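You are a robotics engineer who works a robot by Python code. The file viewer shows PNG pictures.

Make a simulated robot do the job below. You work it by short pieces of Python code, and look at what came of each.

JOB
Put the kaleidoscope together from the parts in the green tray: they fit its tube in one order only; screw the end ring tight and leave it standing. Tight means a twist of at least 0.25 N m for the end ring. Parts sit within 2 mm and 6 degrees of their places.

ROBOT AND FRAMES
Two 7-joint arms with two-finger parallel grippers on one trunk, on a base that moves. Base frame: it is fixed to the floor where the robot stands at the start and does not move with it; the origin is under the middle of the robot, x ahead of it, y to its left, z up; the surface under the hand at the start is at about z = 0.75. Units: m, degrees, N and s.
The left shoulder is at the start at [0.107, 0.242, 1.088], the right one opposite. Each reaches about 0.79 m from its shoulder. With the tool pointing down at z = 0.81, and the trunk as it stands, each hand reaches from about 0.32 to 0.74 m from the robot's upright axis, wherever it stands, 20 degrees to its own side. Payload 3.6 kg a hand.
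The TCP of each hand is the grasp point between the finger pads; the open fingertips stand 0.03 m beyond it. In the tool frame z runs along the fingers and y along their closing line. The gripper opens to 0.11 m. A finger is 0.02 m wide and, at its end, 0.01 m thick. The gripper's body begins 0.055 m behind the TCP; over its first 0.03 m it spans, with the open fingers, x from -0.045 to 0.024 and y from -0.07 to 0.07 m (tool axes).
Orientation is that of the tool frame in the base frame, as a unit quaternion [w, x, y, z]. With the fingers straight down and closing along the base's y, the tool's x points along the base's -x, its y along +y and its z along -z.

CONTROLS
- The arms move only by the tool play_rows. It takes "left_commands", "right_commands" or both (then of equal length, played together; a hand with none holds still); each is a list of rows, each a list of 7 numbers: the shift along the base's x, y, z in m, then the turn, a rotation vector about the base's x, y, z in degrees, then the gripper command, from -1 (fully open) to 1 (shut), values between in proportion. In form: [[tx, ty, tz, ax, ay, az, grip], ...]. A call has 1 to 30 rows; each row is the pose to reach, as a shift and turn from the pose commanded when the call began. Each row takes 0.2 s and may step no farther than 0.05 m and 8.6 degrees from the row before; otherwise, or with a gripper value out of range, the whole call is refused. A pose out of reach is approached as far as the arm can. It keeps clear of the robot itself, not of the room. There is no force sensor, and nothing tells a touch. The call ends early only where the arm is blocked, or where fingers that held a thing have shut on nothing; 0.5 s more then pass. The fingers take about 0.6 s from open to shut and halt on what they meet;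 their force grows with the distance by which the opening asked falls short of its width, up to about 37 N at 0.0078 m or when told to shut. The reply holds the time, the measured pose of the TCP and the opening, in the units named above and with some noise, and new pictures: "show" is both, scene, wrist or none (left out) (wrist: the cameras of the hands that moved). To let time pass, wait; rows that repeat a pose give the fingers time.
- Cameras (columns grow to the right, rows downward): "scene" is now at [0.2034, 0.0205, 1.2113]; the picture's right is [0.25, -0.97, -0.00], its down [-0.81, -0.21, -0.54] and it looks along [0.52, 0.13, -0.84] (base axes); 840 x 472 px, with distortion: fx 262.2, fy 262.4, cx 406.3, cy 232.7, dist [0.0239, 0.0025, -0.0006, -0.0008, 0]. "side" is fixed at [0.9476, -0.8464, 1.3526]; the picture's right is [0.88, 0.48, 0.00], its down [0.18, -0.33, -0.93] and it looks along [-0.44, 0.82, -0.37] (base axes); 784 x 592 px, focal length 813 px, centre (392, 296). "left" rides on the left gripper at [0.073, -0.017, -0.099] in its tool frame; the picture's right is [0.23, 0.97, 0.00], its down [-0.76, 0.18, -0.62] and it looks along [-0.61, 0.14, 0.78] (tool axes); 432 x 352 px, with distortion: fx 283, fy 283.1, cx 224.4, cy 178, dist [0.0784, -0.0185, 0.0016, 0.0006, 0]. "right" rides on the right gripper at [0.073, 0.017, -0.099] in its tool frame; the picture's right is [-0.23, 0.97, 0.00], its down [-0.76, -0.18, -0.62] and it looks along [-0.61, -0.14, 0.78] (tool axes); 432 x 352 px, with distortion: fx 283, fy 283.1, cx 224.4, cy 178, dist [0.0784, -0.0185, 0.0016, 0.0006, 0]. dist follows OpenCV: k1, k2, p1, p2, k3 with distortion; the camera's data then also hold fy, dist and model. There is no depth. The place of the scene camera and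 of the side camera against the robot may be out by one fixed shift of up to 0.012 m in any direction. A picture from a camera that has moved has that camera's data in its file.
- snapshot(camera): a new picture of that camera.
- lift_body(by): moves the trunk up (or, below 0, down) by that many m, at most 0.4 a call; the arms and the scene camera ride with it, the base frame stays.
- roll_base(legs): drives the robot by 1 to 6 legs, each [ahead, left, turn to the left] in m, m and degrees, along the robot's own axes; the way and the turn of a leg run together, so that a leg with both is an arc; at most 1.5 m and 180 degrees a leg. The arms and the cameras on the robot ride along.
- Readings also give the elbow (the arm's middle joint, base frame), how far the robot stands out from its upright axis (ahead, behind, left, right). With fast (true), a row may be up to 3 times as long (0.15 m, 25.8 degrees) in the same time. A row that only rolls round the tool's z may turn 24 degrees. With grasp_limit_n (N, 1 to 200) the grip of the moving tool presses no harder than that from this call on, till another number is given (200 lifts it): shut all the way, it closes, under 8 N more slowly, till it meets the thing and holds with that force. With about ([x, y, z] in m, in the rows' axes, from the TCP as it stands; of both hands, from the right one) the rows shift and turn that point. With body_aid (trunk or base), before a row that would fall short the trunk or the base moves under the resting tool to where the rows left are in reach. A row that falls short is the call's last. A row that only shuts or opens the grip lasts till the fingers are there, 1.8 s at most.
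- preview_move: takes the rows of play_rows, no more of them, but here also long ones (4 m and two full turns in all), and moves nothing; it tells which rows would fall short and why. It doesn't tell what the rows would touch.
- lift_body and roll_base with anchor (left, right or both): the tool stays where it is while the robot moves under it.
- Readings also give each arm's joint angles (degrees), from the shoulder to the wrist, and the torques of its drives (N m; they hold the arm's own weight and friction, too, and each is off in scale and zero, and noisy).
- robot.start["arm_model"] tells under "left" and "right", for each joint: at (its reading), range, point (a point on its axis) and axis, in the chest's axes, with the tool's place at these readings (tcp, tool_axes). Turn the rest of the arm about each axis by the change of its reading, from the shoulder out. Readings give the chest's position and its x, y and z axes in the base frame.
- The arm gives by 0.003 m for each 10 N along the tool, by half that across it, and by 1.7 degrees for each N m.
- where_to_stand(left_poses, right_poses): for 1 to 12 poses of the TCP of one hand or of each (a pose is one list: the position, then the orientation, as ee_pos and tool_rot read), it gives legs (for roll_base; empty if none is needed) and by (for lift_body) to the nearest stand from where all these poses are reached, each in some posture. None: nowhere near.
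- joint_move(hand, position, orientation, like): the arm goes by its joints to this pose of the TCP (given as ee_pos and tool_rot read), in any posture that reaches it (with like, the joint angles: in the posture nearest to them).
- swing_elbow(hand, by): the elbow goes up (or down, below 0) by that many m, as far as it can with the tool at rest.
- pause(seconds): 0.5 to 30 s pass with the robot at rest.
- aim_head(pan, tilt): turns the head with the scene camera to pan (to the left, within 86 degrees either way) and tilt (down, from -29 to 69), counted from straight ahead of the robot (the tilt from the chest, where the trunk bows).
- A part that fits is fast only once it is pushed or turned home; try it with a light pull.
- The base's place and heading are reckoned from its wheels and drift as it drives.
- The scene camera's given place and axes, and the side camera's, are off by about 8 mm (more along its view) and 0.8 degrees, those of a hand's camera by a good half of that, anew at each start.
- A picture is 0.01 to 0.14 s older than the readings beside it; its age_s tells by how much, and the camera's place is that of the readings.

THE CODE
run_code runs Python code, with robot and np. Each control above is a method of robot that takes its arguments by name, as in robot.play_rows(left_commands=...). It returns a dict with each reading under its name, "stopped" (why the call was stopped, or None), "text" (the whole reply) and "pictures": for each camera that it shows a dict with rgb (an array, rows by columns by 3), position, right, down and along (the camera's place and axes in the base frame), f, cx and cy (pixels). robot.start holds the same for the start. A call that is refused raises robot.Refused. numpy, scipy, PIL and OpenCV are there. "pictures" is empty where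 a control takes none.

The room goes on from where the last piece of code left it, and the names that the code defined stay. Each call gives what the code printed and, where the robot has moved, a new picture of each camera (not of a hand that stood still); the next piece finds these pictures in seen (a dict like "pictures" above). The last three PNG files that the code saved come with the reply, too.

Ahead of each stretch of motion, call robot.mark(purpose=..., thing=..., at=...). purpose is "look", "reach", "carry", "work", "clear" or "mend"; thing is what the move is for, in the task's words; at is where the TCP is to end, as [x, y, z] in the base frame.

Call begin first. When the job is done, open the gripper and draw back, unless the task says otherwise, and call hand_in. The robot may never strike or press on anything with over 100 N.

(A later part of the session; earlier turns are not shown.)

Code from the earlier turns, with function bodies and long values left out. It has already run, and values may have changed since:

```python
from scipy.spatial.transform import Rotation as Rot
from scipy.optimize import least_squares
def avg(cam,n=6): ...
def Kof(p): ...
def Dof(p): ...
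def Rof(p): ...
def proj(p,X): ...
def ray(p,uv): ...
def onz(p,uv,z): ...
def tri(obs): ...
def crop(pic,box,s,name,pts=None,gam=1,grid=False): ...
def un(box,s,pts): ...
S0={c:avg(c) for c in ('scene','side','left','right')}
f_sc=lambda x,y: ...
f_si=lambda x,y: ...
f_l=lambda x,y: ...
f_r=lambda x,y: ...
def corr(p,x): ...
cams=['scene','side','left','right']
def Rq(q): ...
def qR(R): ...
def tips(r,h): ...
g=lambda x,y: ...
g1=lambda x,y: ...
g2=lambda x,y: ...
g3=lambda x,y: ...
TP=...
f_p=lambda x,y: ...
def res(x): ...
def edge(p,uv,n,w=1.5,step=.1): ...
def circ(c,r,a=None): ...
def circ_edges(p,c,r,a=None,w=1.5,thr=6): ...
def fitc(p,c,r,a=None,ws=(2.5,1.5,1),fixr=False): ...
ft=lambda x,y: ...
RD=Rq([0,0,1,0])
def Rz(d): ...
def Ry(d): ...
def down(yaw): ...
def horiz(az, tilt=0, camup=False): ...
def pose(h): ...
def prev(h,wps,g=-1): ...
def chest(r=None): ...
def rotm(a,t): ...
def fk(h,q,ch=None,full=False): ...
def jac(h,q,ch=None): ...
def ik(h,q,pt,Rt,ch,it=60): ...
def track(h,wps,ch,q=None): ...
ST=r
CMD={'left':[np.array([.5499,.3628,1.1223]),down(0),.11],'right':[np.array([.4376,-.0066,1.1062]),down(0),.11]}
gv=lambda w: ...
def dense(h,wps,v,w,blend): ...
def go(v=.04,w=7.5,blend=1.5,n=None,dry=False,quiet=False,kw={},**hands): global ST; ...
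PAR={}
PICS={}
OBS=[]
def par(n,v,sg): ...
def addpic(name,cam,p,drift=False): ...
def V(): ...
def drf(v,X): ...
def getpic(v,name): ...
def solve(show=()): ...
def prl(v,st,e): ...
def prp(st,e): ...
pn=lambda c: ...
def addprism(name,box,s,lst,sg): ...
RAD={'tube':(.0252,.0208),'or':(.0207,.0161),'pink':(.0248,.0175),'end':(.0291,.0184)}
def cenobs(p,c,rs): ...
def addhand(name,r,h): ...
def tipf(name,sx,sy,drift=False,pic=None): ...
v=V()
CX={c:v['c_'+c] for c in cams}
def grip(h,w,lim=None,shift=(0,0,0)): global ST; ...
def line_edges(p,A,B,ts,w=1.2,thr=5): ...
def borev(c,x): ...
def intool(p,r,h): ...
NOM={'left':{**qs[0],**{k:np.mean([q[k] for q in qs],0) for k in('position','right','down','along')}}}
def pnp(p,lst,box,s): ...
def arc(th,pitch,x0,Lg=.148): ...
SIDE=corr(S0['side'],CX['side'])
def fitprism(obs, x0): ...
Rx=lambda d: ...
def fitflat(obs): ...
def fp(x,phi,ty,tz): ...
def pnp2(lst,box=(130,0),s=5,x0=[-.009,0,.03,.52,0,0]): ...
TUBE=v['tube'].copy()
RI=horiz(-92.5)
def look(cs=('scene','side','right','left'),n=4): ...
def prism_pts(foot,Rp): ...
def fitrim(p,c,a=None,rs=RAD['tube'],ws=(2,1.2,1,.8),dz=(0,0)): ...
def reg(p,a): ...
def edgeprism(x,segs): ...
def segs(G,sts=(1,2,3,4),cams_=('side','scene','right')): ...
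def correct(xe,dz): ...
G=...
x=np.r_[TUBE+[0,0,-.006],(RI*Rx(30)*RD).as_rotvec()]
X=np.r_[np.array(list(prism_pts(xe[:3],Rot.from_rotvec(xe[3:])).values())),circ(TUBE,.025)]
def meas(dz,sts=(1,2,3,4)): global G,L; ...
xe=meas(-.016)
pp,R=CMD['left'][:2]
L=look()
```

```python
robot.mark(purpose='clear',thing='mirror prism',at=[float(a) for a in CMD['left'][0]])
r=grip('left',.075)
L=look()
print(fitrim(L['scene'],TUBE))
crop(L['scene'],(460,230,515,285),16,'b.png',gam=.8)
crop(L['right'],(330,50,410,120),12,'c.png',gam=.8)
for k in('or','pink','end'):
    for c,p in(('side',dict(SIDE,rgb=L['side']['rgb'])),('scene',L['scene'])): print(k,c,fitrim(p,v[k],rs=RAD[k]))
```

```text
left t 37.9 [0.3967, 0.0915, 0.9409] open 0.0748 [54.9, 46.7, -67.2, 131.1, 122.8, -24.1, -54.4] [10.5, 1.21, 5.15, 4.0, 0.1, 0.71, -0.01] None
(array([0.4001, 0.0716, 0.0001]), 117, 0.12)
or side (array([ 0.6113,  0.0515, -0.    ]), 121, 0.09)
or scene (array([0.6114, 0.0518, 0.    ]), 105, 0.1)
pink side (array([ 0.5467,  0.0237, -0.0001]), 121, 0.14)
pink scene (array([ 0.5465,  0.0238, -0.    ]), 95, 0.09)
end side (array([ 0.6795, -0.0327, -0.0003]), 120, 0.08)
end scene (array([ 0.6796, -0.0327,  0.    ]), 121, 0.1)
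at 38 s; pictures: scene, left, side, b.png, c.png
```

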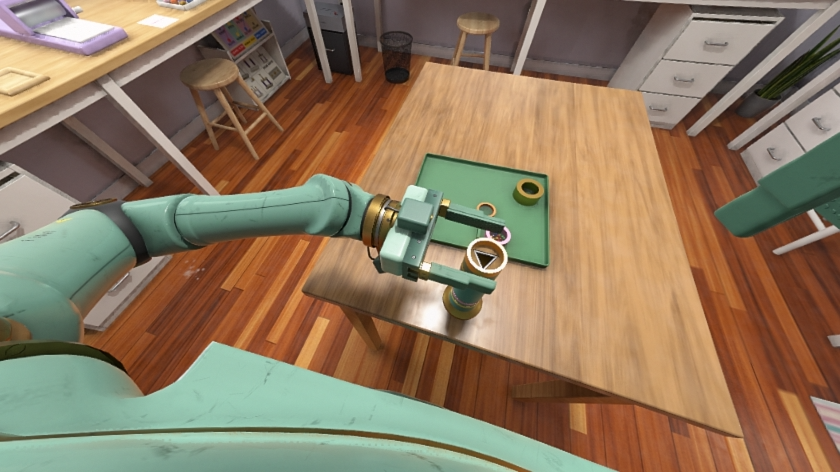

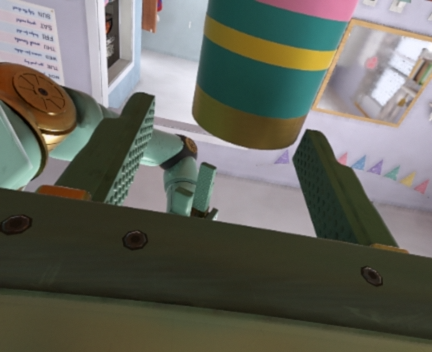

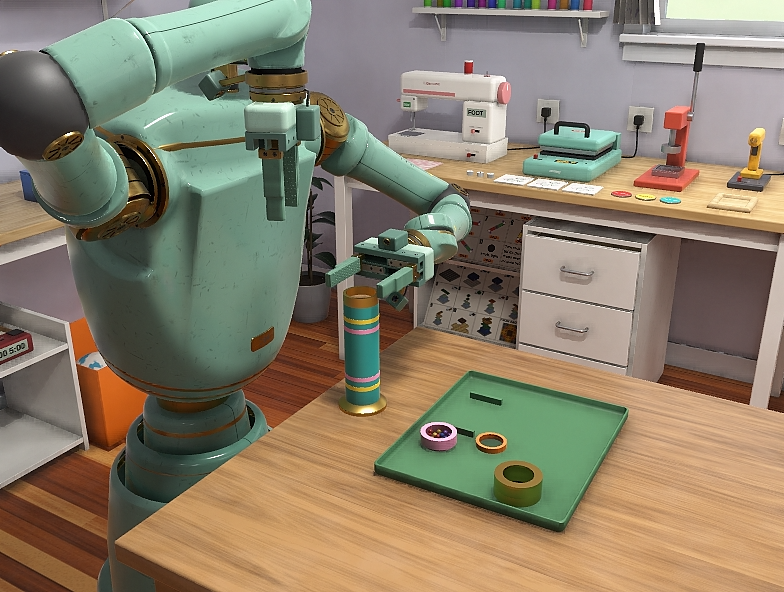

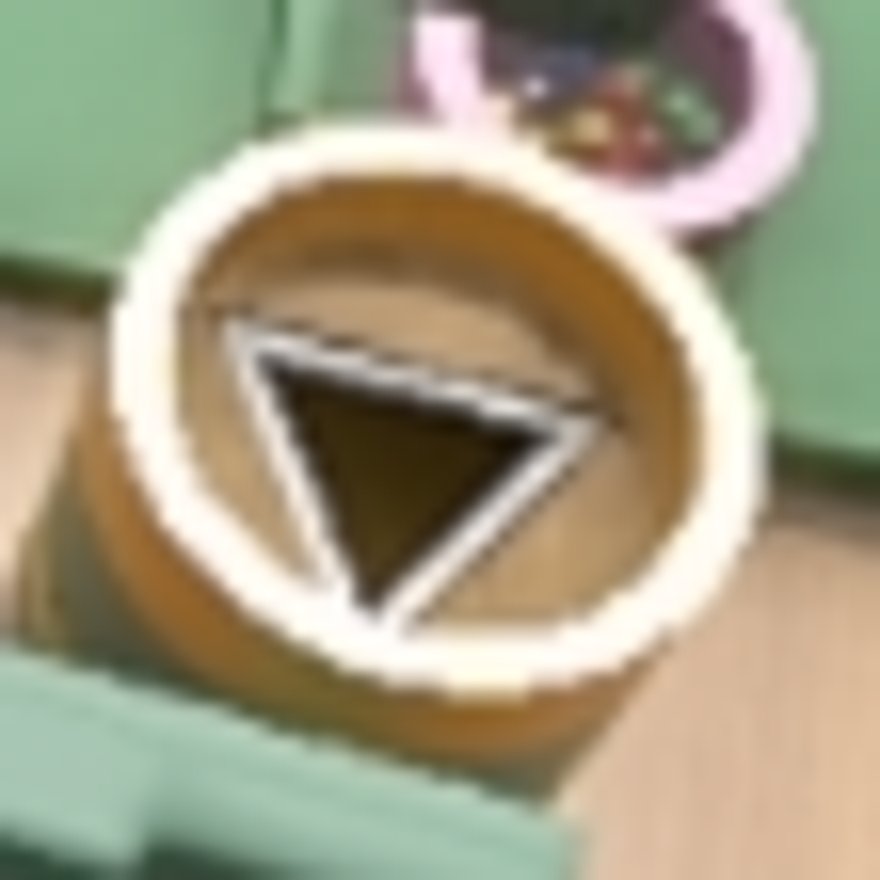

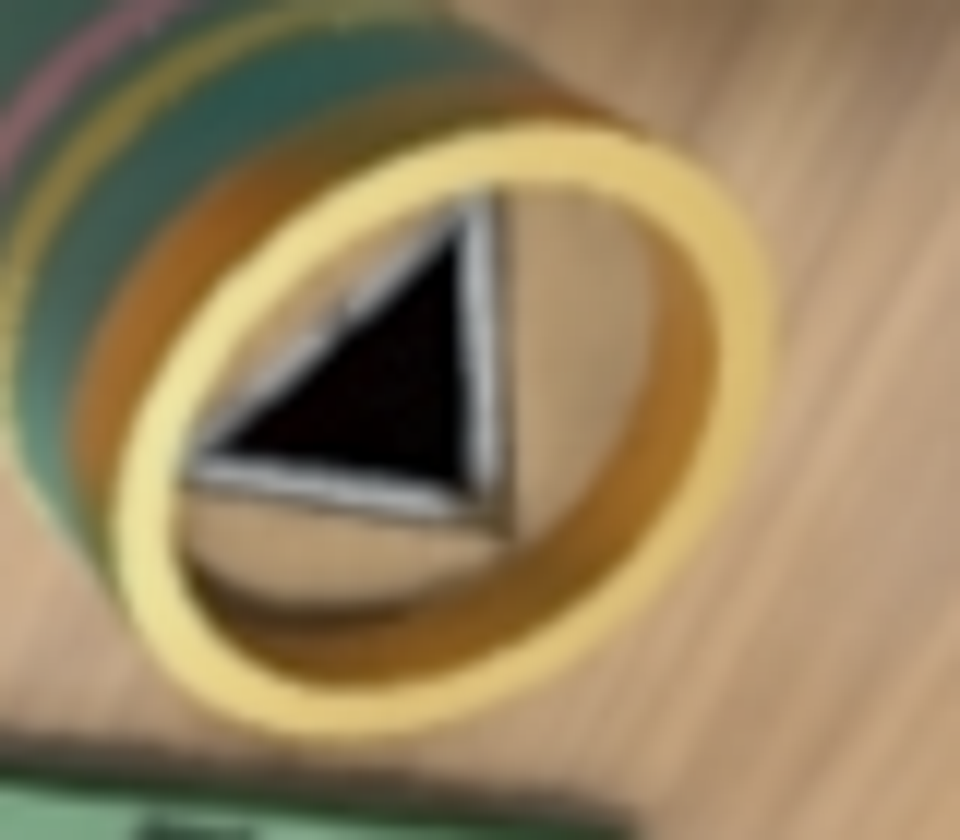

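```python
RH=horiz(-92.5,10);hold=np.r_[.4003,.0718,.850]-RH.apply([0,0,.012])
OR=np.array([.6113,.0516,.7612])
robot.mark(purpose='reach',thing='glass ring and tube',at=[.6113,.0516,.788])
kw=dict(left=[([.400,.088,.92],horiz(-92.5,2),.075,.01),(hold,RH,.062,.01)],right=[([.58,.03,.90],down(-27),.052),([.6113,.0516,.84],down(-35),.052),([.6113,.0516,.803],down(-35),.052,.018)])
a=go(**kw,dry=True)
r=go(**kw);r9=r
S9={c:avg(c,4) for c in cams};L={c:corr(S9[c],CX[c]) for c in cams}
print(fitrim(L['right'],OR,rs=RAD['or'],ws=(4,2,1,1)))
crop(L['right'],(90,20,360,240),4,'a.png',proj(L['right'],np.r_[tips(r,'right'),circ(OR,.0207)]),gam=.7)
crop(L['left'],(60,0,400,240),3,'b.png',gam=.7)
crop(L['side'],(455,385,535,465),12,'c.png',proj(SIDE,tips(r,'right')),gam=.7)
```

```text
13 rows: every row is in reach
left 13 rows t 41.0 pos [0.4003 0.0838 0.852 ] err mm [-0.5  0.2 -0.1] deg [-0.01  0.11 -0.02] open 0.0618 
 q [51.8, 44.0, -73.6, 122.4, 116.4, -25.8, -57.0] tau [10.67, -0.11, 4.74, 4.85, 0.08, 0.71, 0.06]
right 13 rows t 41.0 pos [0.6107 0.0517 0.8043] err mm [-0.6  0.1  1.3] deg [-0.18  0.18 -0.02] open 0.0521 
 q [100.5, 13.0, -103.0, 75.4, -116.7, 90.8, -109.2] tau [17.45, 0.82, 6.08, 1.16, -0.06, 0.11, 0.12]
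(array([ 0.6101,  0.0503, -0.0003]), 114, 0.62)
at 41 s; pictures: scene, right, left, side, a.png, b.png, c.png
```

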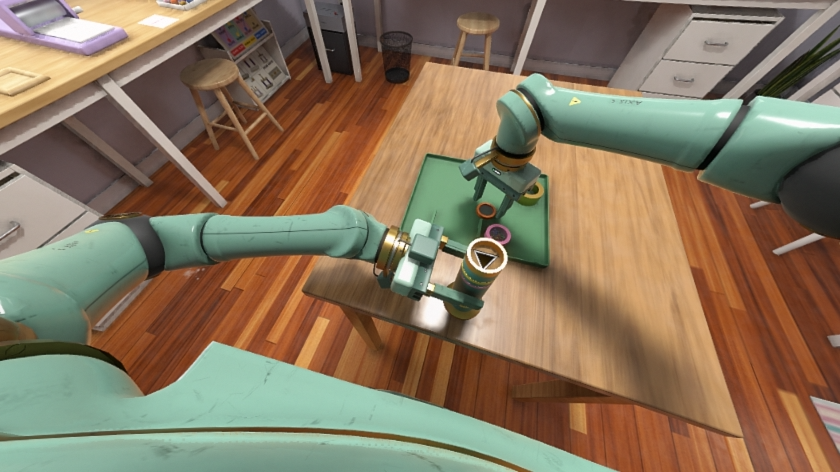

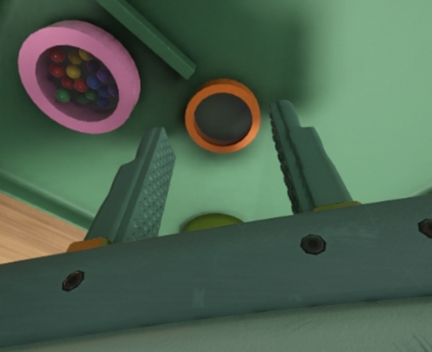

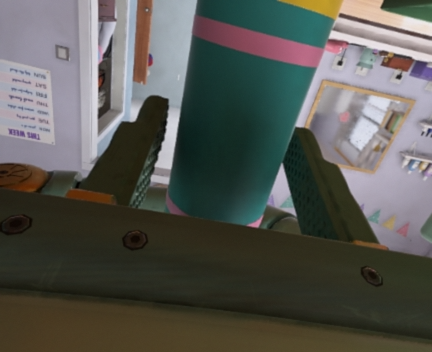

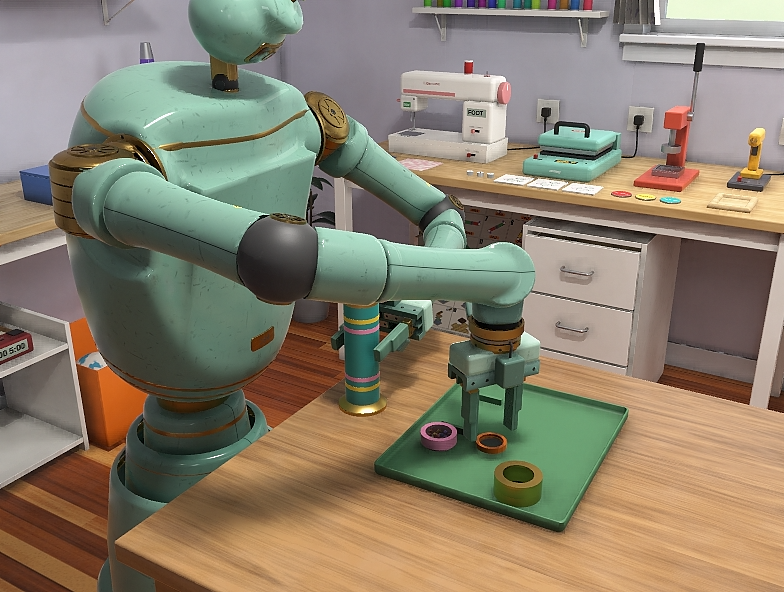

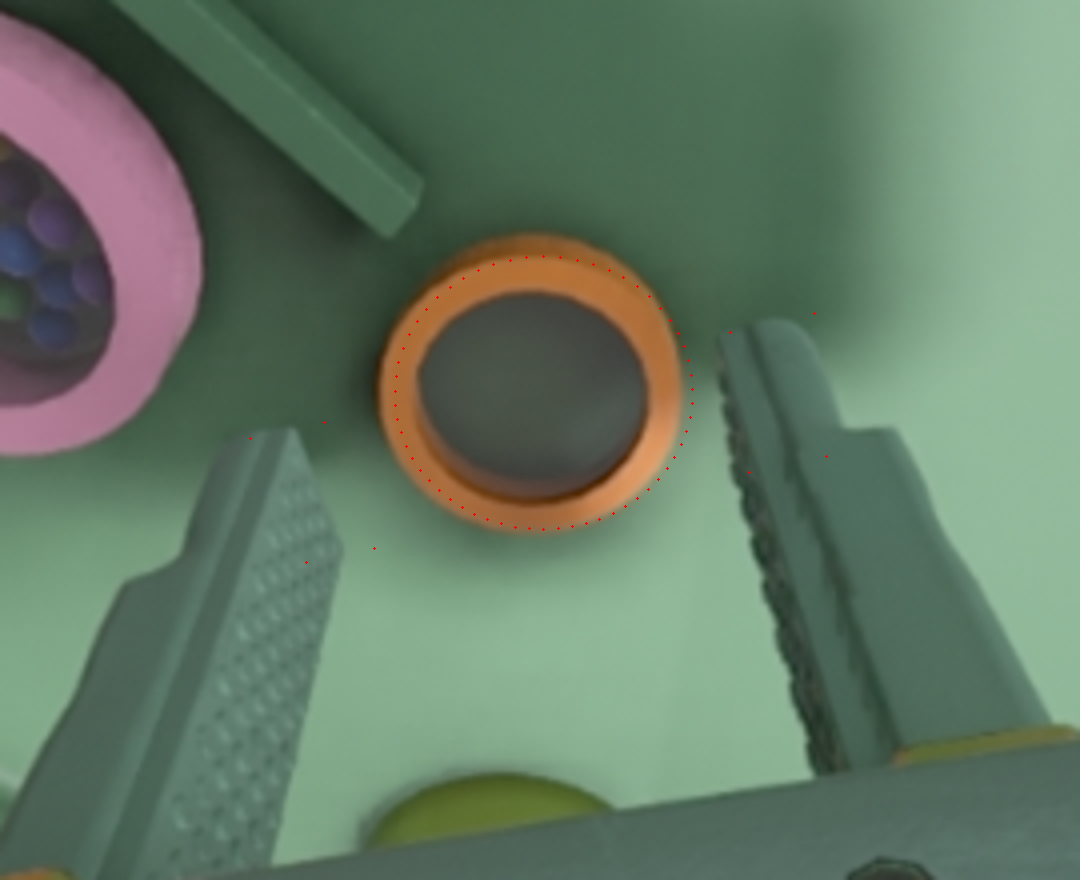

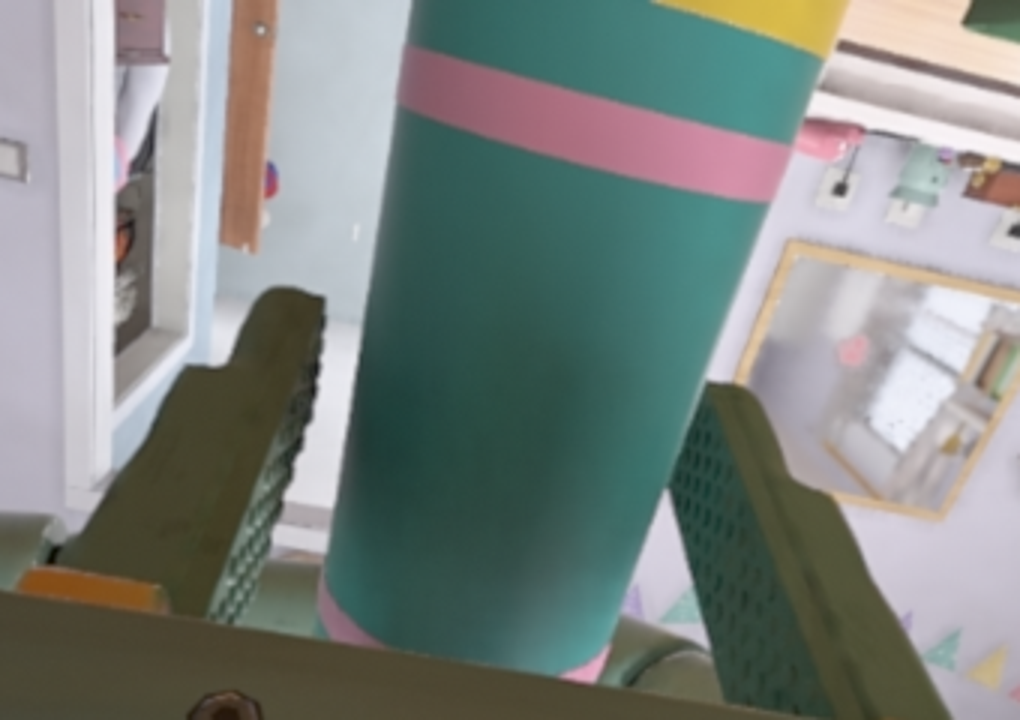

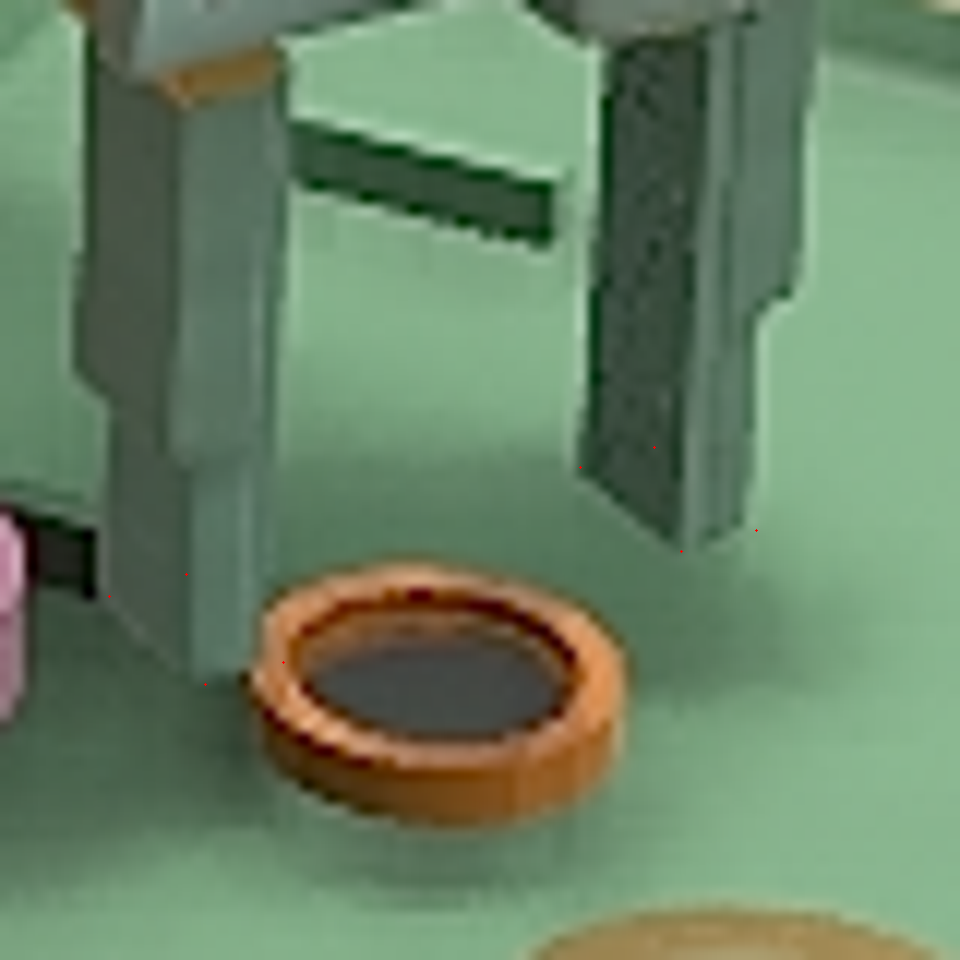

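```python
NOM['right']=dict(S0['right'],position=np.array([.073,.017,-.099]),along=np.array([-.607,-.1417,.782]),right=np.array([-.2273,.9738,0]))
NOM['left']=dict(S0['left'],position=np.array([.073,-.017,-.099]),along=np.array([-.607,.1417,.782]),right=np.array([.2273,.9738,0]))
for h in NOM: NOM[h]['down']=np.cross(NOM[h]['along'],NOM[h]['right'])
def handpic(h,pp,R,rgb=None):
    q=dict(NOM[h],rgb=rgb);q['position']=pp+R.apply(q['position'])
    for k in('right','down','along'): q[k]=R.apply(q[k])
    return q
addpic('right9','right',handpic('right',*CMD['right'][:2],S9['right']['rgb']));addpic('scene9','scene',S9['scene'])
addpic('right8','right',handpic('right',np.array([.385,-.075,1.107]),down(20),G['right']['rgb']))
for n in('right9','right8','right0','right1'): PAR['n_'+n]['s']=np.array([.0007]*3+[.002]*3)
PICS['rightT']=('right',NOM['right'],False)
par('or2',OR,.01);par('pink2',[.5466,.0238,.7716],.01)
OBS[:]=[o for o in OBS if not(o[0]=='right0' and o[3]==.6)]
def tt(sx,sy,o): return lambda v: np.array([sx*v['fin'][0],sy*(o/2+v['fin'][1]),v['fin'][2]])
for c,h,sx,sy,uv in TP:
    if c=='right': OBS.append(('rightT',tt(sx,sy,.1102),uv,.6))
for sx,sy,x,y in[(1,-1,295,427),(-1,-1,344,550),(1,1,719,333)]: OBS.append(('rightT',tt(sx,sy,.0521),un((90,20),4,[x,y]),.6))
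addhand('right9',{'right_ee_pos':CMD['right'][0],'right_tool_rot':qR(CMD['right'][1]),'right_opening':.0521},'right')
for sx,sy,x,y in[(1,1,580,472),(-1,1,685,556)]: OBS.append(('side',tipf('right9',sx,sy),un((455,385),12,[x,y]),.4))
OBS.append(('right8',lambda v:v['tube'],proj(G['right'],TUBE)[0],.2))
v=V();p=getpic(v,'right9')
def fitfree(p,c,r,a,ws=(3,2,1,1)): return fitc(p,c,r,a,ws)
A=np.arange(0,360,4.)
o1=fitfree(p,[.6105,.050,.7612],.016,A);o2=fitfree(p,[.6105,.050,.7612],.0207,np.arange(-48-95,-48+95,4));print(o1,o2)
p1=fitfree(p,[.5458,.0222,.7716],.0175,A);p2=fitfree(p,[.5458,.0222,.7716],.0248,np.arange(-100-95,-100+95,4));print(p1,p2)
OBS.append(('right9',lambda v:v['or2'],proj(p,np.r_[o1[0][:2],.7612])[0],.4));OBS.append(('right9',lambda v:v['pink2'],proj(p,np.r_[p1[0][:2],.7716])[0],.4))
for k,k2 in(('or','or2'),('pink','pink2')):
    for n,q in(('side',dict(SIDE,rgb=S9['side']['rgb'])),('scene9',getpic(v,'scene9'))):
        x=fitrim(q,v[k2],rs=RAD[k],ws=(1,1,.8));print(k,n,x);OBS.append((n,(lambda v,k2=k2:v[k2]),proj(q,np.r_[x[0][:2],v[k2][2]])[0],.2))
solve(['c_scene','c_side','c_right','fin','floor','tube','or','pink','end','or2','pink2','h_right9','n_right9','n_right8'])
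v=V();CX={c:v['c_'+c] for c in cams};SIDE=corr(S0['side'],CX['side']);TR=corr(NOM['right'],CX['right']);print(TR['position'])
p=getpic(v,'right9')
crop(p,(0,0,300,190),4,'a.png',proj(p,np.r_[circ(v['or2'],.0206),circ(v['or2'],.016),circ(v['or2']-[0,0,.007],.0206),circ(v['pink2'],.0247),circ(v['pink2'],.0175)]),gam=.7)
```

```text
(array([0.6115, 0.0518, 0.0162]), 87, 0.1) (array([0.6116, 0.0519, 0.0207]), 48, 0.09)
(array([0.5471, 0.0244, 0.0176]), 90, 0.1) (array([0.5472, 0.0245, 0.0243]), 48, 0.1)
or side (array([ 0.6113,  0.0514, -0.0001]), 117, 0.07)
or scene9 (array([ 0.6111,  0.0519, -0.    ]), 108, 0.1)
pink side (array([ 0.5467,  0.0236, -0.0002]), 121, 0.1)
pink scene9 (array([ 0.5464,  0.0238, -0.0001]), 114, 0.06)
cost 53.99314918795514 135
side 28 [0.6 0.3 0.1 0.2 0.2 0.2 0.1 0.1 0.1 0.3 0.5 0.1 0.1 0.  0.  0.1 0.  0.  0.4 0.2 0.1 0.3 0.2 0.6 0.4 0.2 0.  0.1]
scene0 18 [0.3 0.3 0.4 0.1 0.4 1.1 0.5 0.1 0.1 0.5 0.3 0.1 0.1 0.  0.1 0.3 0.3 0.3]
scene1 23 [0.4 0.  0.3 0.1 0.2 0.6 0.3 0.2 0.3 0.1 0.2 0.2 0.2 0.5 0.2 0.1 0.2 0.3 0.2 0.  0.1 0.  0. ]
left0 16 [0.7 0.6 0.2 0.8 1.  0.8 0.5 0.3 0.4 0.6 0.2 0.  0.3 0.8 0.3 0.4]
left1 8 [0.1 0.2 0.1 0.2 0.3 0.4 1.1 0.3]
right0 3 [0.9 0.3 0. ]
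right1 12 [0.5 0.6 1.7 0.2 0.2 0.3 0.7 0.5 0.  0.  0.1 0.1]
scene2 4 [0.1 0.1 0.  0. ]
left2 11 [0.8 0.4 0.2 0.9 0.3 0.5 0.9 0.4 0.6 0.3 0.3]
right9 2 [0.1 0.1]
scene9 2 [0.1 0.1]
right8 1 [0.]
rightT 7 [0.4 0.4 0.1 0.1 0.2 0.2 0.5]
c_scene [-0.012   0.007  -0.0182  0.0078  0.0083  0.0069] [0.0012 0.001  0.0011 0.0017 0.0021 0.0019]
c_side [ 0.001  -0.0009  0.0141  0.003   0.0002  0.0002] [0.0027 0.0031 0.0019 0.0027 0.0023 0.0015]
c_right [ 0.0016  0.0019  0.0014 -0.0005 -0.0066 -0.0022] [0.0004 0.0007 0.0009 0.0024 0.0022 0.0018]
fin [0.0097 0.0009 0.03  ] [0.0001 0.0002 0.0009]
floor [0.7532] [0.0011]
tube [0.4011 0.0716 0.9273] [0.0005 0.0006 0.001 ]
or [0.612  0.0534 0.7608] [0.0004 0.0005 0.0011]
pink [0.5471 0.0254 0.7712] [0.0004 0.0004 0.001 ]
end [ 0.68   -0.0305  0.7808] [0.0005 0.0005 0.0011]
or2 [0.6119 0.0522 0.7605] [0.0005 0.0006 0.0011]
pink2 [0.5473 0.0243 0.7708] [0.0005 0.0006 0.0011]
h_right9 [-0.0002 -0.0001 -0.    ] [0.0004 0.0005 0.0004]
n_right9 [-0.0006  0.     -0.0005 -0.0002  0.0007  0.0004] [0.0005 0.0006 0.0006 0.0019 0.0019 0.002 ]
n_right8 [ 0.0001 -0.0006 -0.0003 -0.0015 -0.0006  0.0006] [0.0006 0.0006 0.0007 0.0017 0.0017 0.0019]
[ 0.0703  0.018  -0.0991]
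at 41 s; pictures: a.png
```

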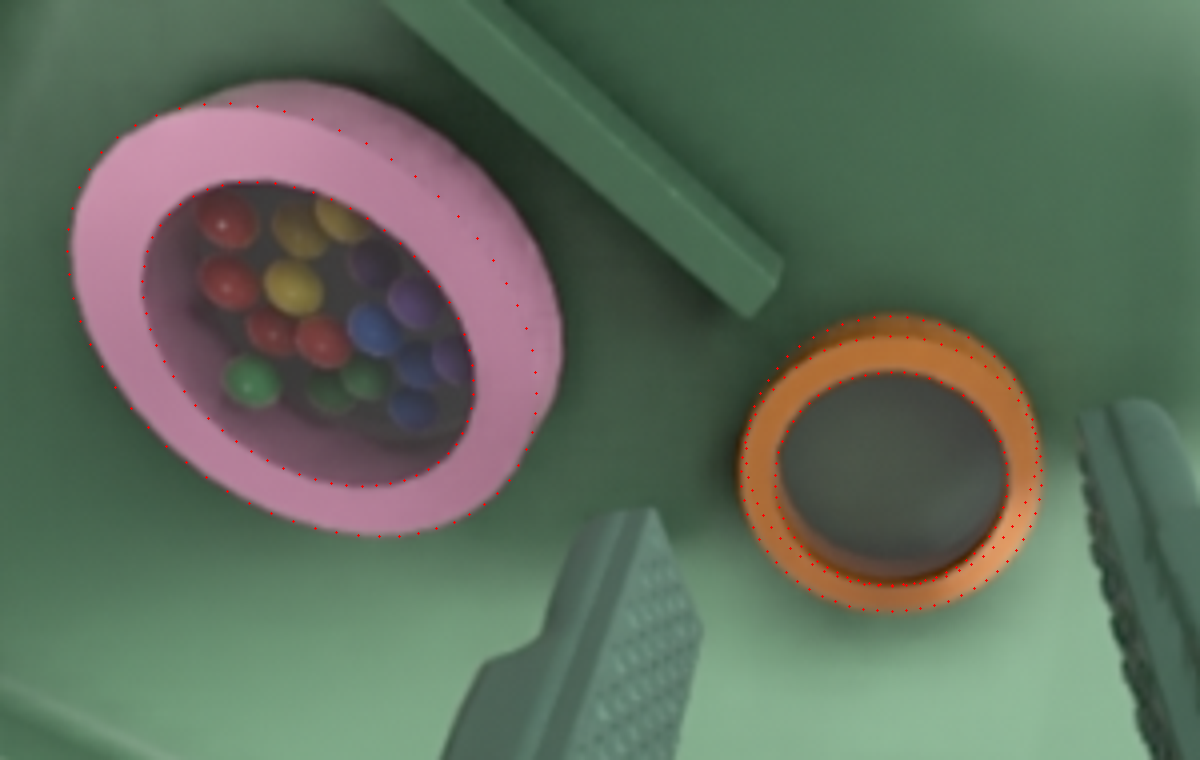

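```python
d=np.array([.6121,.0523,.7876])-CMD['right'][0]
rows=[[*map(float,d*u),0,0,0,gv(.049)] for u in(.3,.65,.9,1)]
r=robot.play_rows(right_commands=rows,left_commands=[[0,0,0,0,0,0,1]]*4,grasp_limit_n=30);ST={**ST,**r};print(r['text'])
CMD['right'][0]=CMD['right'][0]+d;CMD['left'][2]=0
r=grip('right',0,13);print(r['left_opening'],r['left_ee_pos'],r['left_joint torques'])
L=look();TRi=dict(TR,rgb=L['right']['rgb'])
def fit3(p,c,rs,angs,ws=(4,2,1,1),tilt=False,dz=None):
    x=np.r_[c,0,0.];dz=dz or [0]*len(rs)
    def pts(x,i,a): return Rot.from_rotvec([x[3],x[4],0]).apply(circ([0,0,dz[i]],rs[i],a))+x[:3]
    for w in ws:
        E=[]
        for i,a in enumerate(angs):
            a=np.array(a,float);uv=proj(p,pts(x,i,a));t=proj(p,pts(x,i,a+.5))-uv;n=np.c_[t[:,1],-t[:,0]];n/=np.linalg.norm(n,axis=1)[:,None];e,s=edge(p,uv,n,w);k=s>5;E.append((a[k],e[k],n[k]))
        s_=least_squares(lambda x:np.r_[np.concatenate([((proj(p,pts(x,i,e[0]))-e[1])*e[2]).sum(1) for i,e in enumerate(E) if len(e[0])]),x[3:]*(1 if tilt else 1e4)],x,loss='soft_l1',f_scale=.25,x_scale=.001);x=s_.x
    return x,len(s_.fun),round(float(np.median(np.abs(s_.fun))),2)
for t in(False,True): xr=fit3(TRi,[0,0,.027],[.0161,.0206],[A,np.arange(110,250,4)],tilt=t);print(xr)
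crop(TRi,(160,70,290,190),8,'a.png',proj(TRi,np.r_[circ(xr[0][:3],.0206),circ(xr[0][:3]+[0,0,.007],.0206)]),gam=.7)
crop(L['side'],(460,405,525,460),14,'c.png',gam=.7)
TUBE=v['tube'].copy();print(fitrim(L['scene'],TUBE),fitrim(corr(S9['scene'],CX['scene']),TUBE))
```

```text
t: 42.0
left_ee_pos: [0.4001, 0.0836, 0.8524]
left_tool_rot: [0.443, 0.553, 0.53, -0.466]
left_opening: 0.0481
left_joint angles: [51.9, 43.9, -73.7, 122.3, 116.5, -25.9, -56.8]
left_joint torques: [9.7, 0.93, 5.13, 3.37, 0.01, 0.61, -0.08]
left_elbow: [0.3012, 0.5362, 0.9027]
right_ee_pos: [0.6094, 0.051, 0.7876]
right_tool_rot: [-0.002, 0.3, 0.954, -0.003]
right_opening: 0.049
right_joint angles: [98.8, 12.2, -103.4, 73.6, -117.1, 89.4, -109.3]
right_joint torques: [17.56, -0.12, 5.39, 0.89, -0.12, 0.16, 0.12]
right_elbow: [0.4544, -0.178, 1.06]
left joints allow a turn about the tool's z of: [130.0, -270.0]
right joints allow a turn about the tool's z of: [300.0, -60.0]
trunk travel left (down, up): [-0.208, 0.555]
robot x, y, heading: [0.0394, 0.0999, -0.1]
stands out: [0.629, 0.313, 0.507, 0.352]
chest position: [0.1282, 0.1018, 1.095]
chest axes: [[0.9702, 0.0002, -0.2423], [-0.0002, 1.0, -0.0001], [0.2423, 0.0001, 0.9702]]
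head pan, tilt: [14.4, 57.2]
right t 43.3 [0.609, 0.0511, 0.7874] open 0.0398 [98.7, 12.5, -103.2, 74.0, -117.2, 88.9, -109.0] [17.31, -0.22, 5.13, 0.62, 0.0, 0.16, 0.18] None
0.0481 [0.4002, 0.0836, 0.8524] [10.12, 0.64, 4.47, 3.19, -0.15, 0.59, 0.11]
(array([-0.0004, -0.0001,  0.026 , -0.    ,  0.    ]), 118, 0.1)
(array([-0.0002, -0.0001,  0.0258,  0.0003,  0.0049]), 120, 0.1)
(array([0.4008, 0.0715, 0.0001]), 119, 0.13) (array([0.4007, 0.0715, 0.0002]), 120, 0.11)
at 43 s; pictures: scene, right, left, side, a.png, c.png
```

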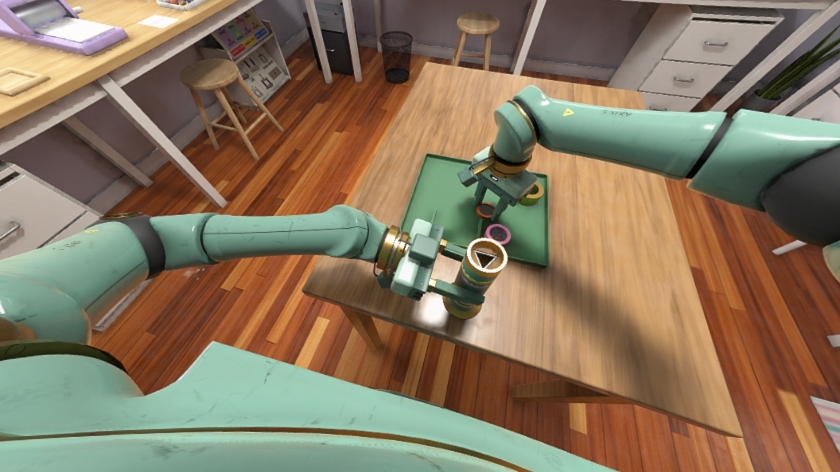

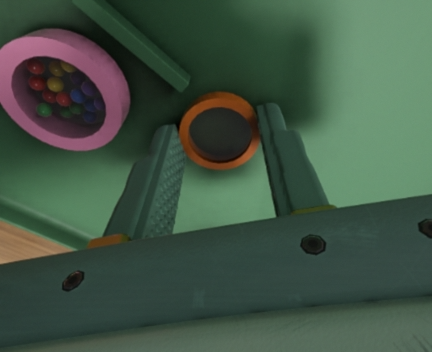

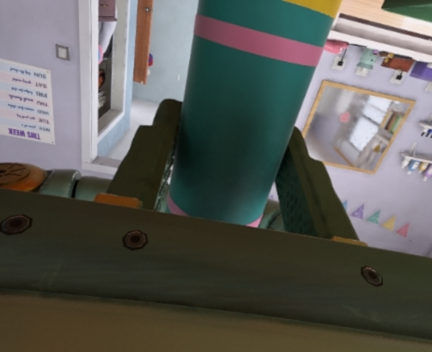

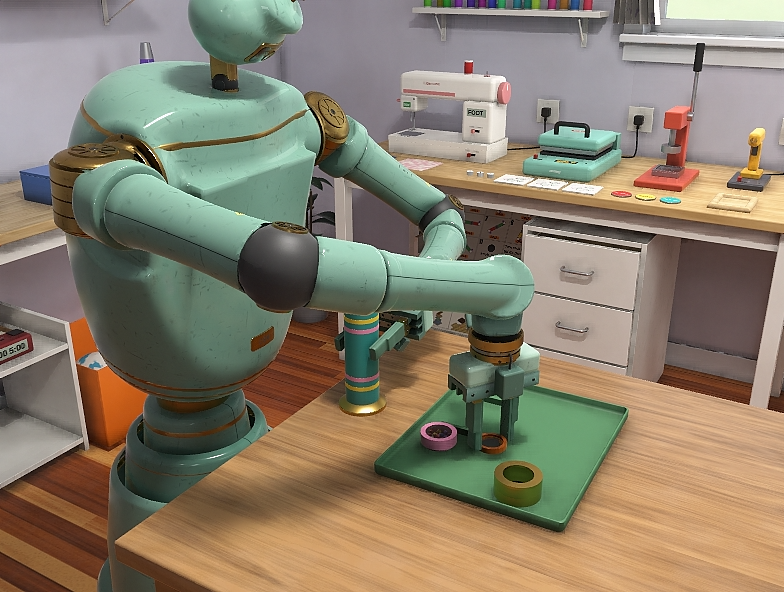

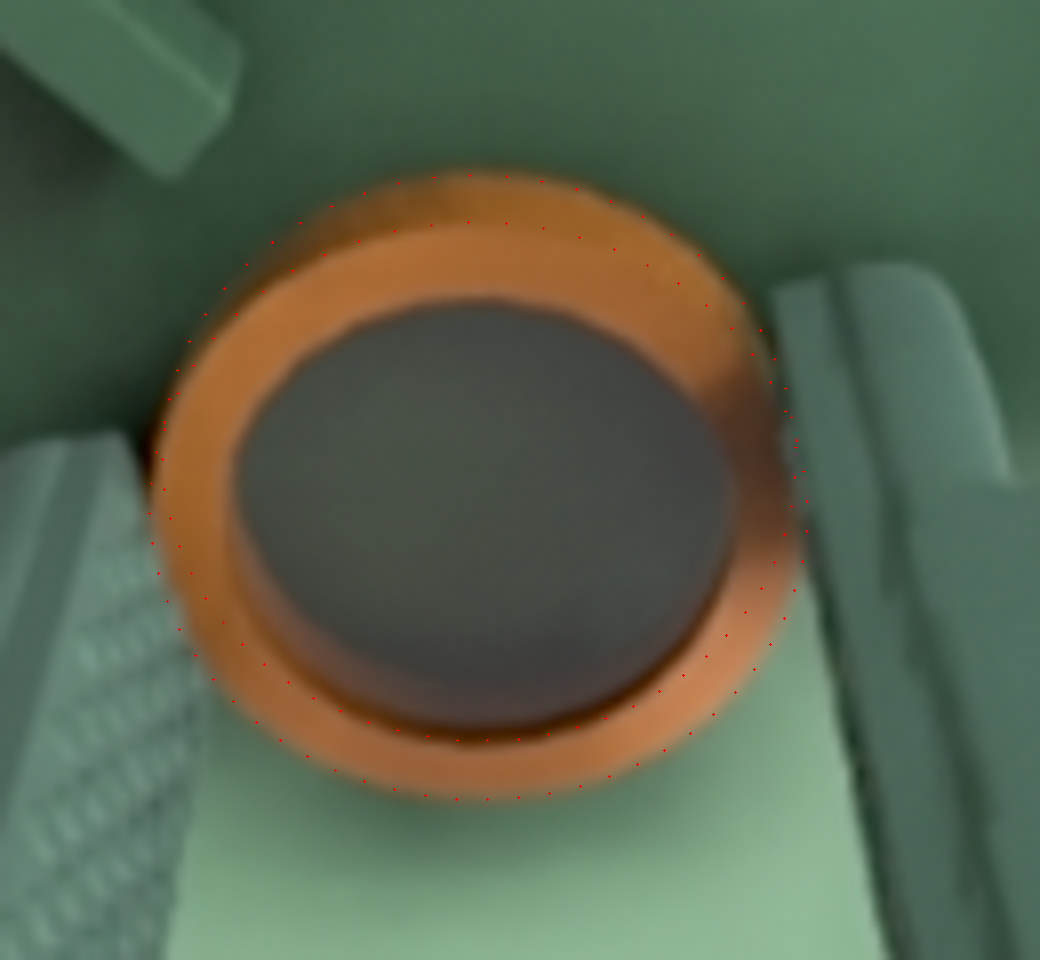

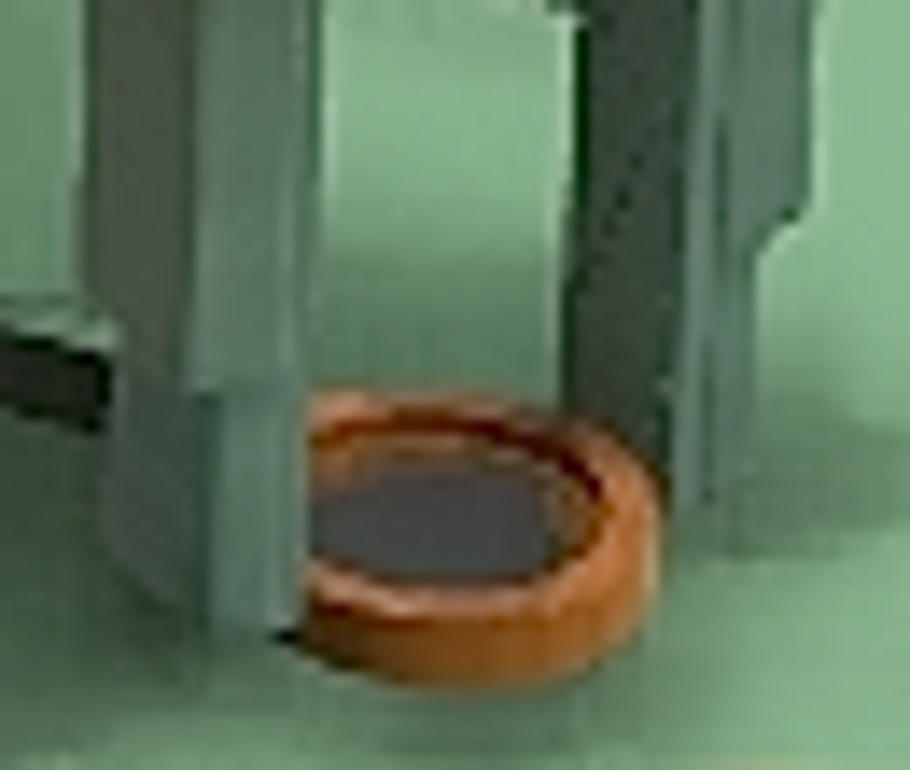

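```python
robot.mark(purpose='carry',thing='glass ring',at=[.401,.0716,.959])
RG=down(-35)
kw=dict(right=[([.608,.0523,.82],RG,None,.025),([.50,.062,.98],RG),([.42,.070,.99],RG),([.401,.0716,.976],RG,None,.02)])
a=go(**kw,dry=True)
r=go(**kw)
def ringcheck(zt):
    global L,TRi,xr,xt
    L=look(('scene','side','right'));TRi=dict(TR,rgb=L['right']['rgb'])
    for t in(True,False): xr=fit3(TRi,[-.0004,0,.026],[.0161,.0206],[A,np.arange(130,230,4)],ws=(1.5,1,1),tilt=t);print('ring',xr)
    xt=fit3(TRi,[0,0,zt],[.0250,.0211],[np.arange(-70,71,3),np.arange(-40,41,3)]);print('tube',xt)
    crop(TRi,(160,50,290,190),8,'a.png',proj(TRi,np.r_[circ(xr[0][:3]+[0,0,.007],.0206),circ(xt[0][:3],.025),circ(xt[0][:3],.0211)]),gam=.7)
    crop(L['side'],(330,255,395,320),14,'b.png',gam=.7);crop(L['scene'],(455,215,530,290),12,'c.png',gam=.7)
ringcheck(.0487)
```

```text
11 rows: every row is in reach
right 11 rows t 45.9 pos [0.3994 0.0702 0.9774] err mm [-1.6 -1.4  1.4] deg [ 0.11 -0.03 -0.02] open 0.0398 
 q [118.5, 19.1, -87.3, 123.0, -109.0, 107.7, -75.4] tau [12.47, 1.31, 4.9, -0.84, -0.02, 0.11, 0.09]
ring (array([-0.    , -0.0001,  0.0255,  0.0005,  0.0087]), 112, 0.1)
ring (array([-0.0002, -0.0001,  0.0259,  0.    ,  0.    ]), 112, 0.1)
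tube (array([-0.0004,  0.001 ,  0.0508,  0.    , -0.    ]), 69, 0.11)
at 46 s; pictures: scene, right, side, a.png, b.png, c.png
```

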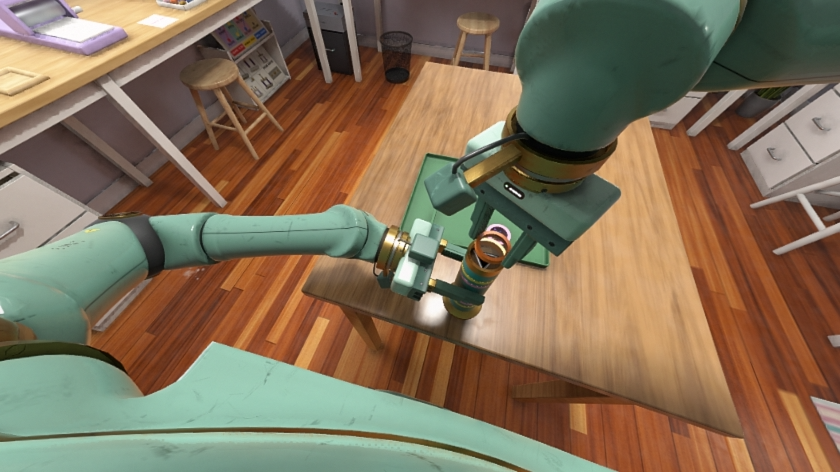

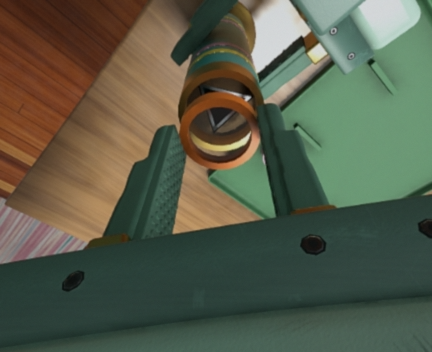

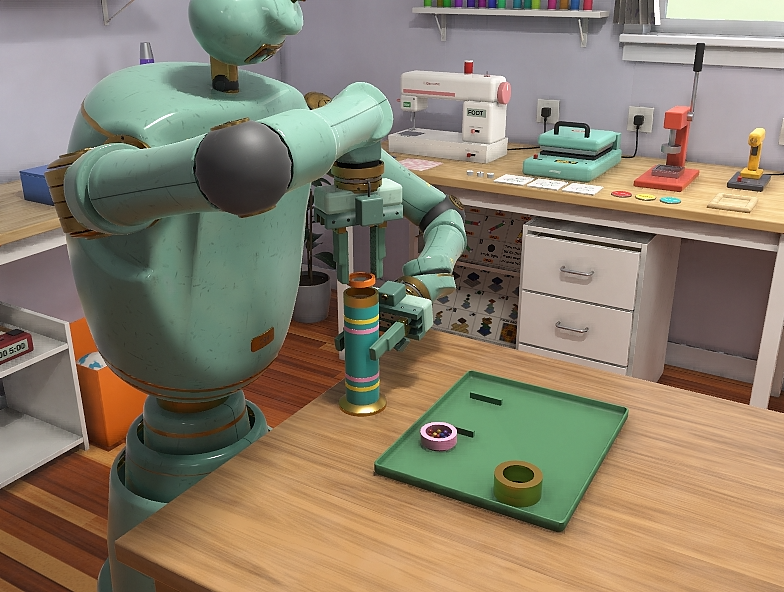

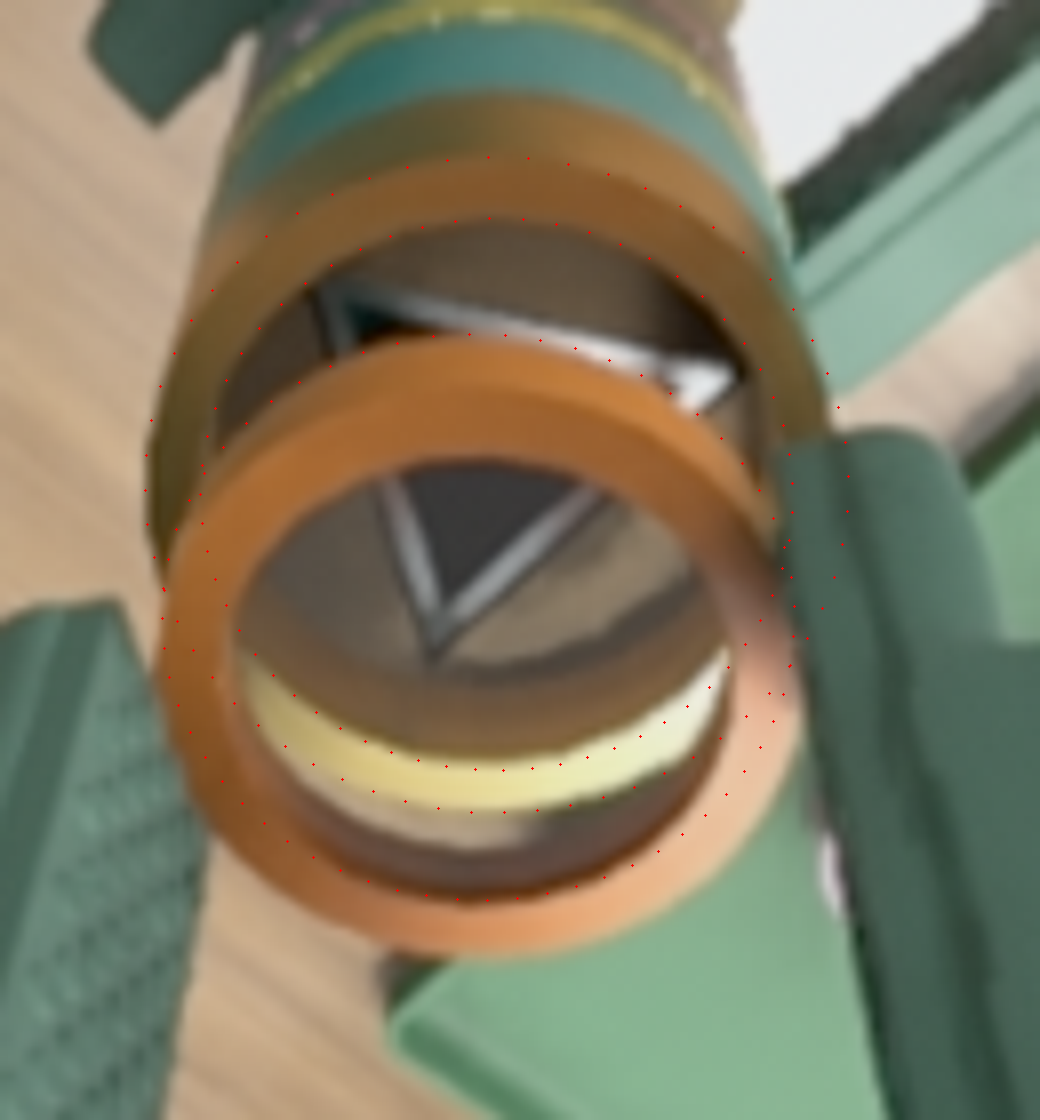

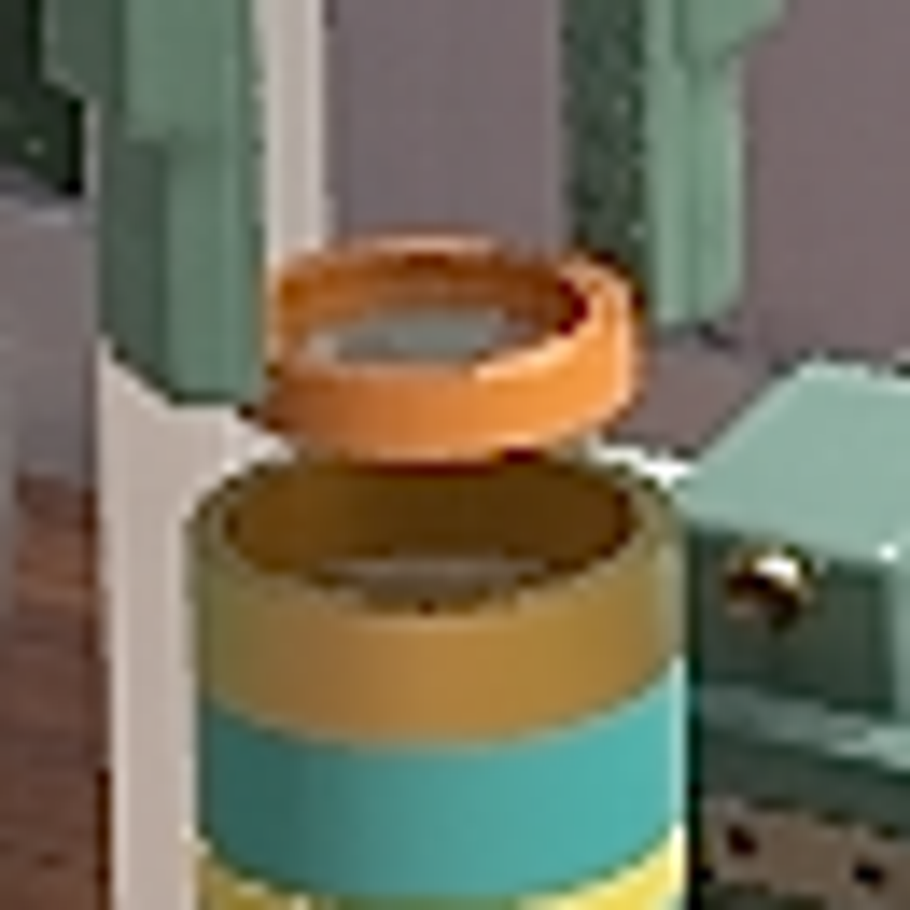

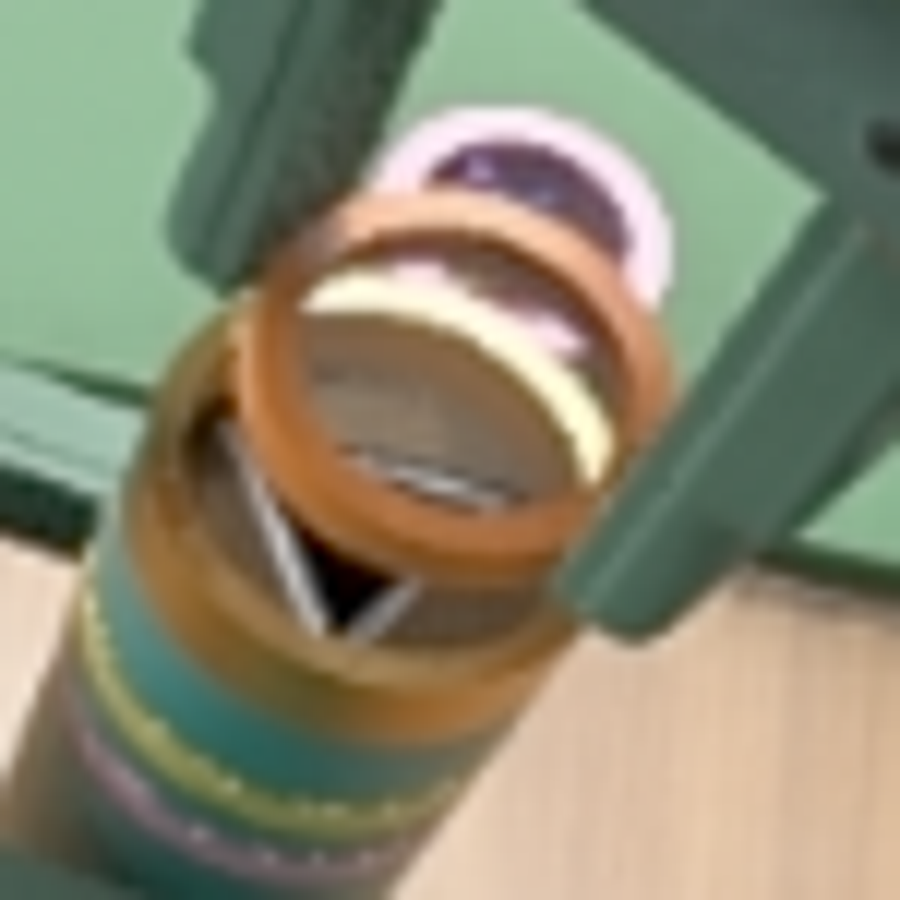

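```python
far=np.arange(135,205,3.)
print(fitc(TRi,[0,.0005,.0508],.0208,np.r_[np.arange(-70,50,3.),far],(2,1,1)),fitc(TRi,[0,.0005,.0508],.0248,np.r_[np.arange(-105,-75,2.),np.arange(52,66,2.),far[2:-2]],(2,1,1)))
print('ring top',fitc(TRi,[0,0,.0259],.0161,A,(1,1)),fitc(TRi,[0,0,.0259],.0206,np.arange(95,255,3.),(1,1)))
for z in(.033,.034): print('ring bottom',fitc(TRi,[0,0,z],.0206,np.arange(-70,50,3.),(1,1),fixr=True))
sd=dict(SIDE,rgb=L['side']['rgb'])
print(fitrim(sd,TUBE),fitrim(SIDE,TUBE),fitrim(sd,TUBE+[0,0,.025],np.arange(-110,150,4.),RAD['or'],ws=(1,1,.8)))
print(fitrim(L['scene'],TUBE,np.r_[np.arange(90,220,3.),np.arange(-50,15,3.)],ws=(1,1,.8)),fitrim(L['scene'],TUBE+[0,0,.025],None,RAD['or'],ws=(1,1,.8)))
```

```text
(array([0.0001, 0.0009, 0.0206]), 62, 0.21) (array([0.    , 0.0008, 0.0249]), 32, 0.11)
ring top (array([-0.0002, -0.0001,  0.0161]), 84, 0.1) (array([-0.0007,  0.    ,  0.0202]), 53, 0.06)
ring bottom (array([-0.0004, -0.0002,  0.0206]), 35, 0.14)
ring bottom (array([-0.    ,  0.0003,  0.0206]), 25, 0.36)
(array([ 0.4006,  0.0717, -0.    ]), 81, 0.18) (array([ 0.401 ,  0.0715, -0.0001]), 100, 0.13) (array([ 0.4013,  0.0701, -0.0003]), 59, 0.12)
(array([ 0.4011,  0.0719, -0.0001]), 115, 0.21) (array([ 0.4002,  0.0704, -0.0001]), 97, 0.11)
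at 46 s; pictures: none, as the robot has not moved
```

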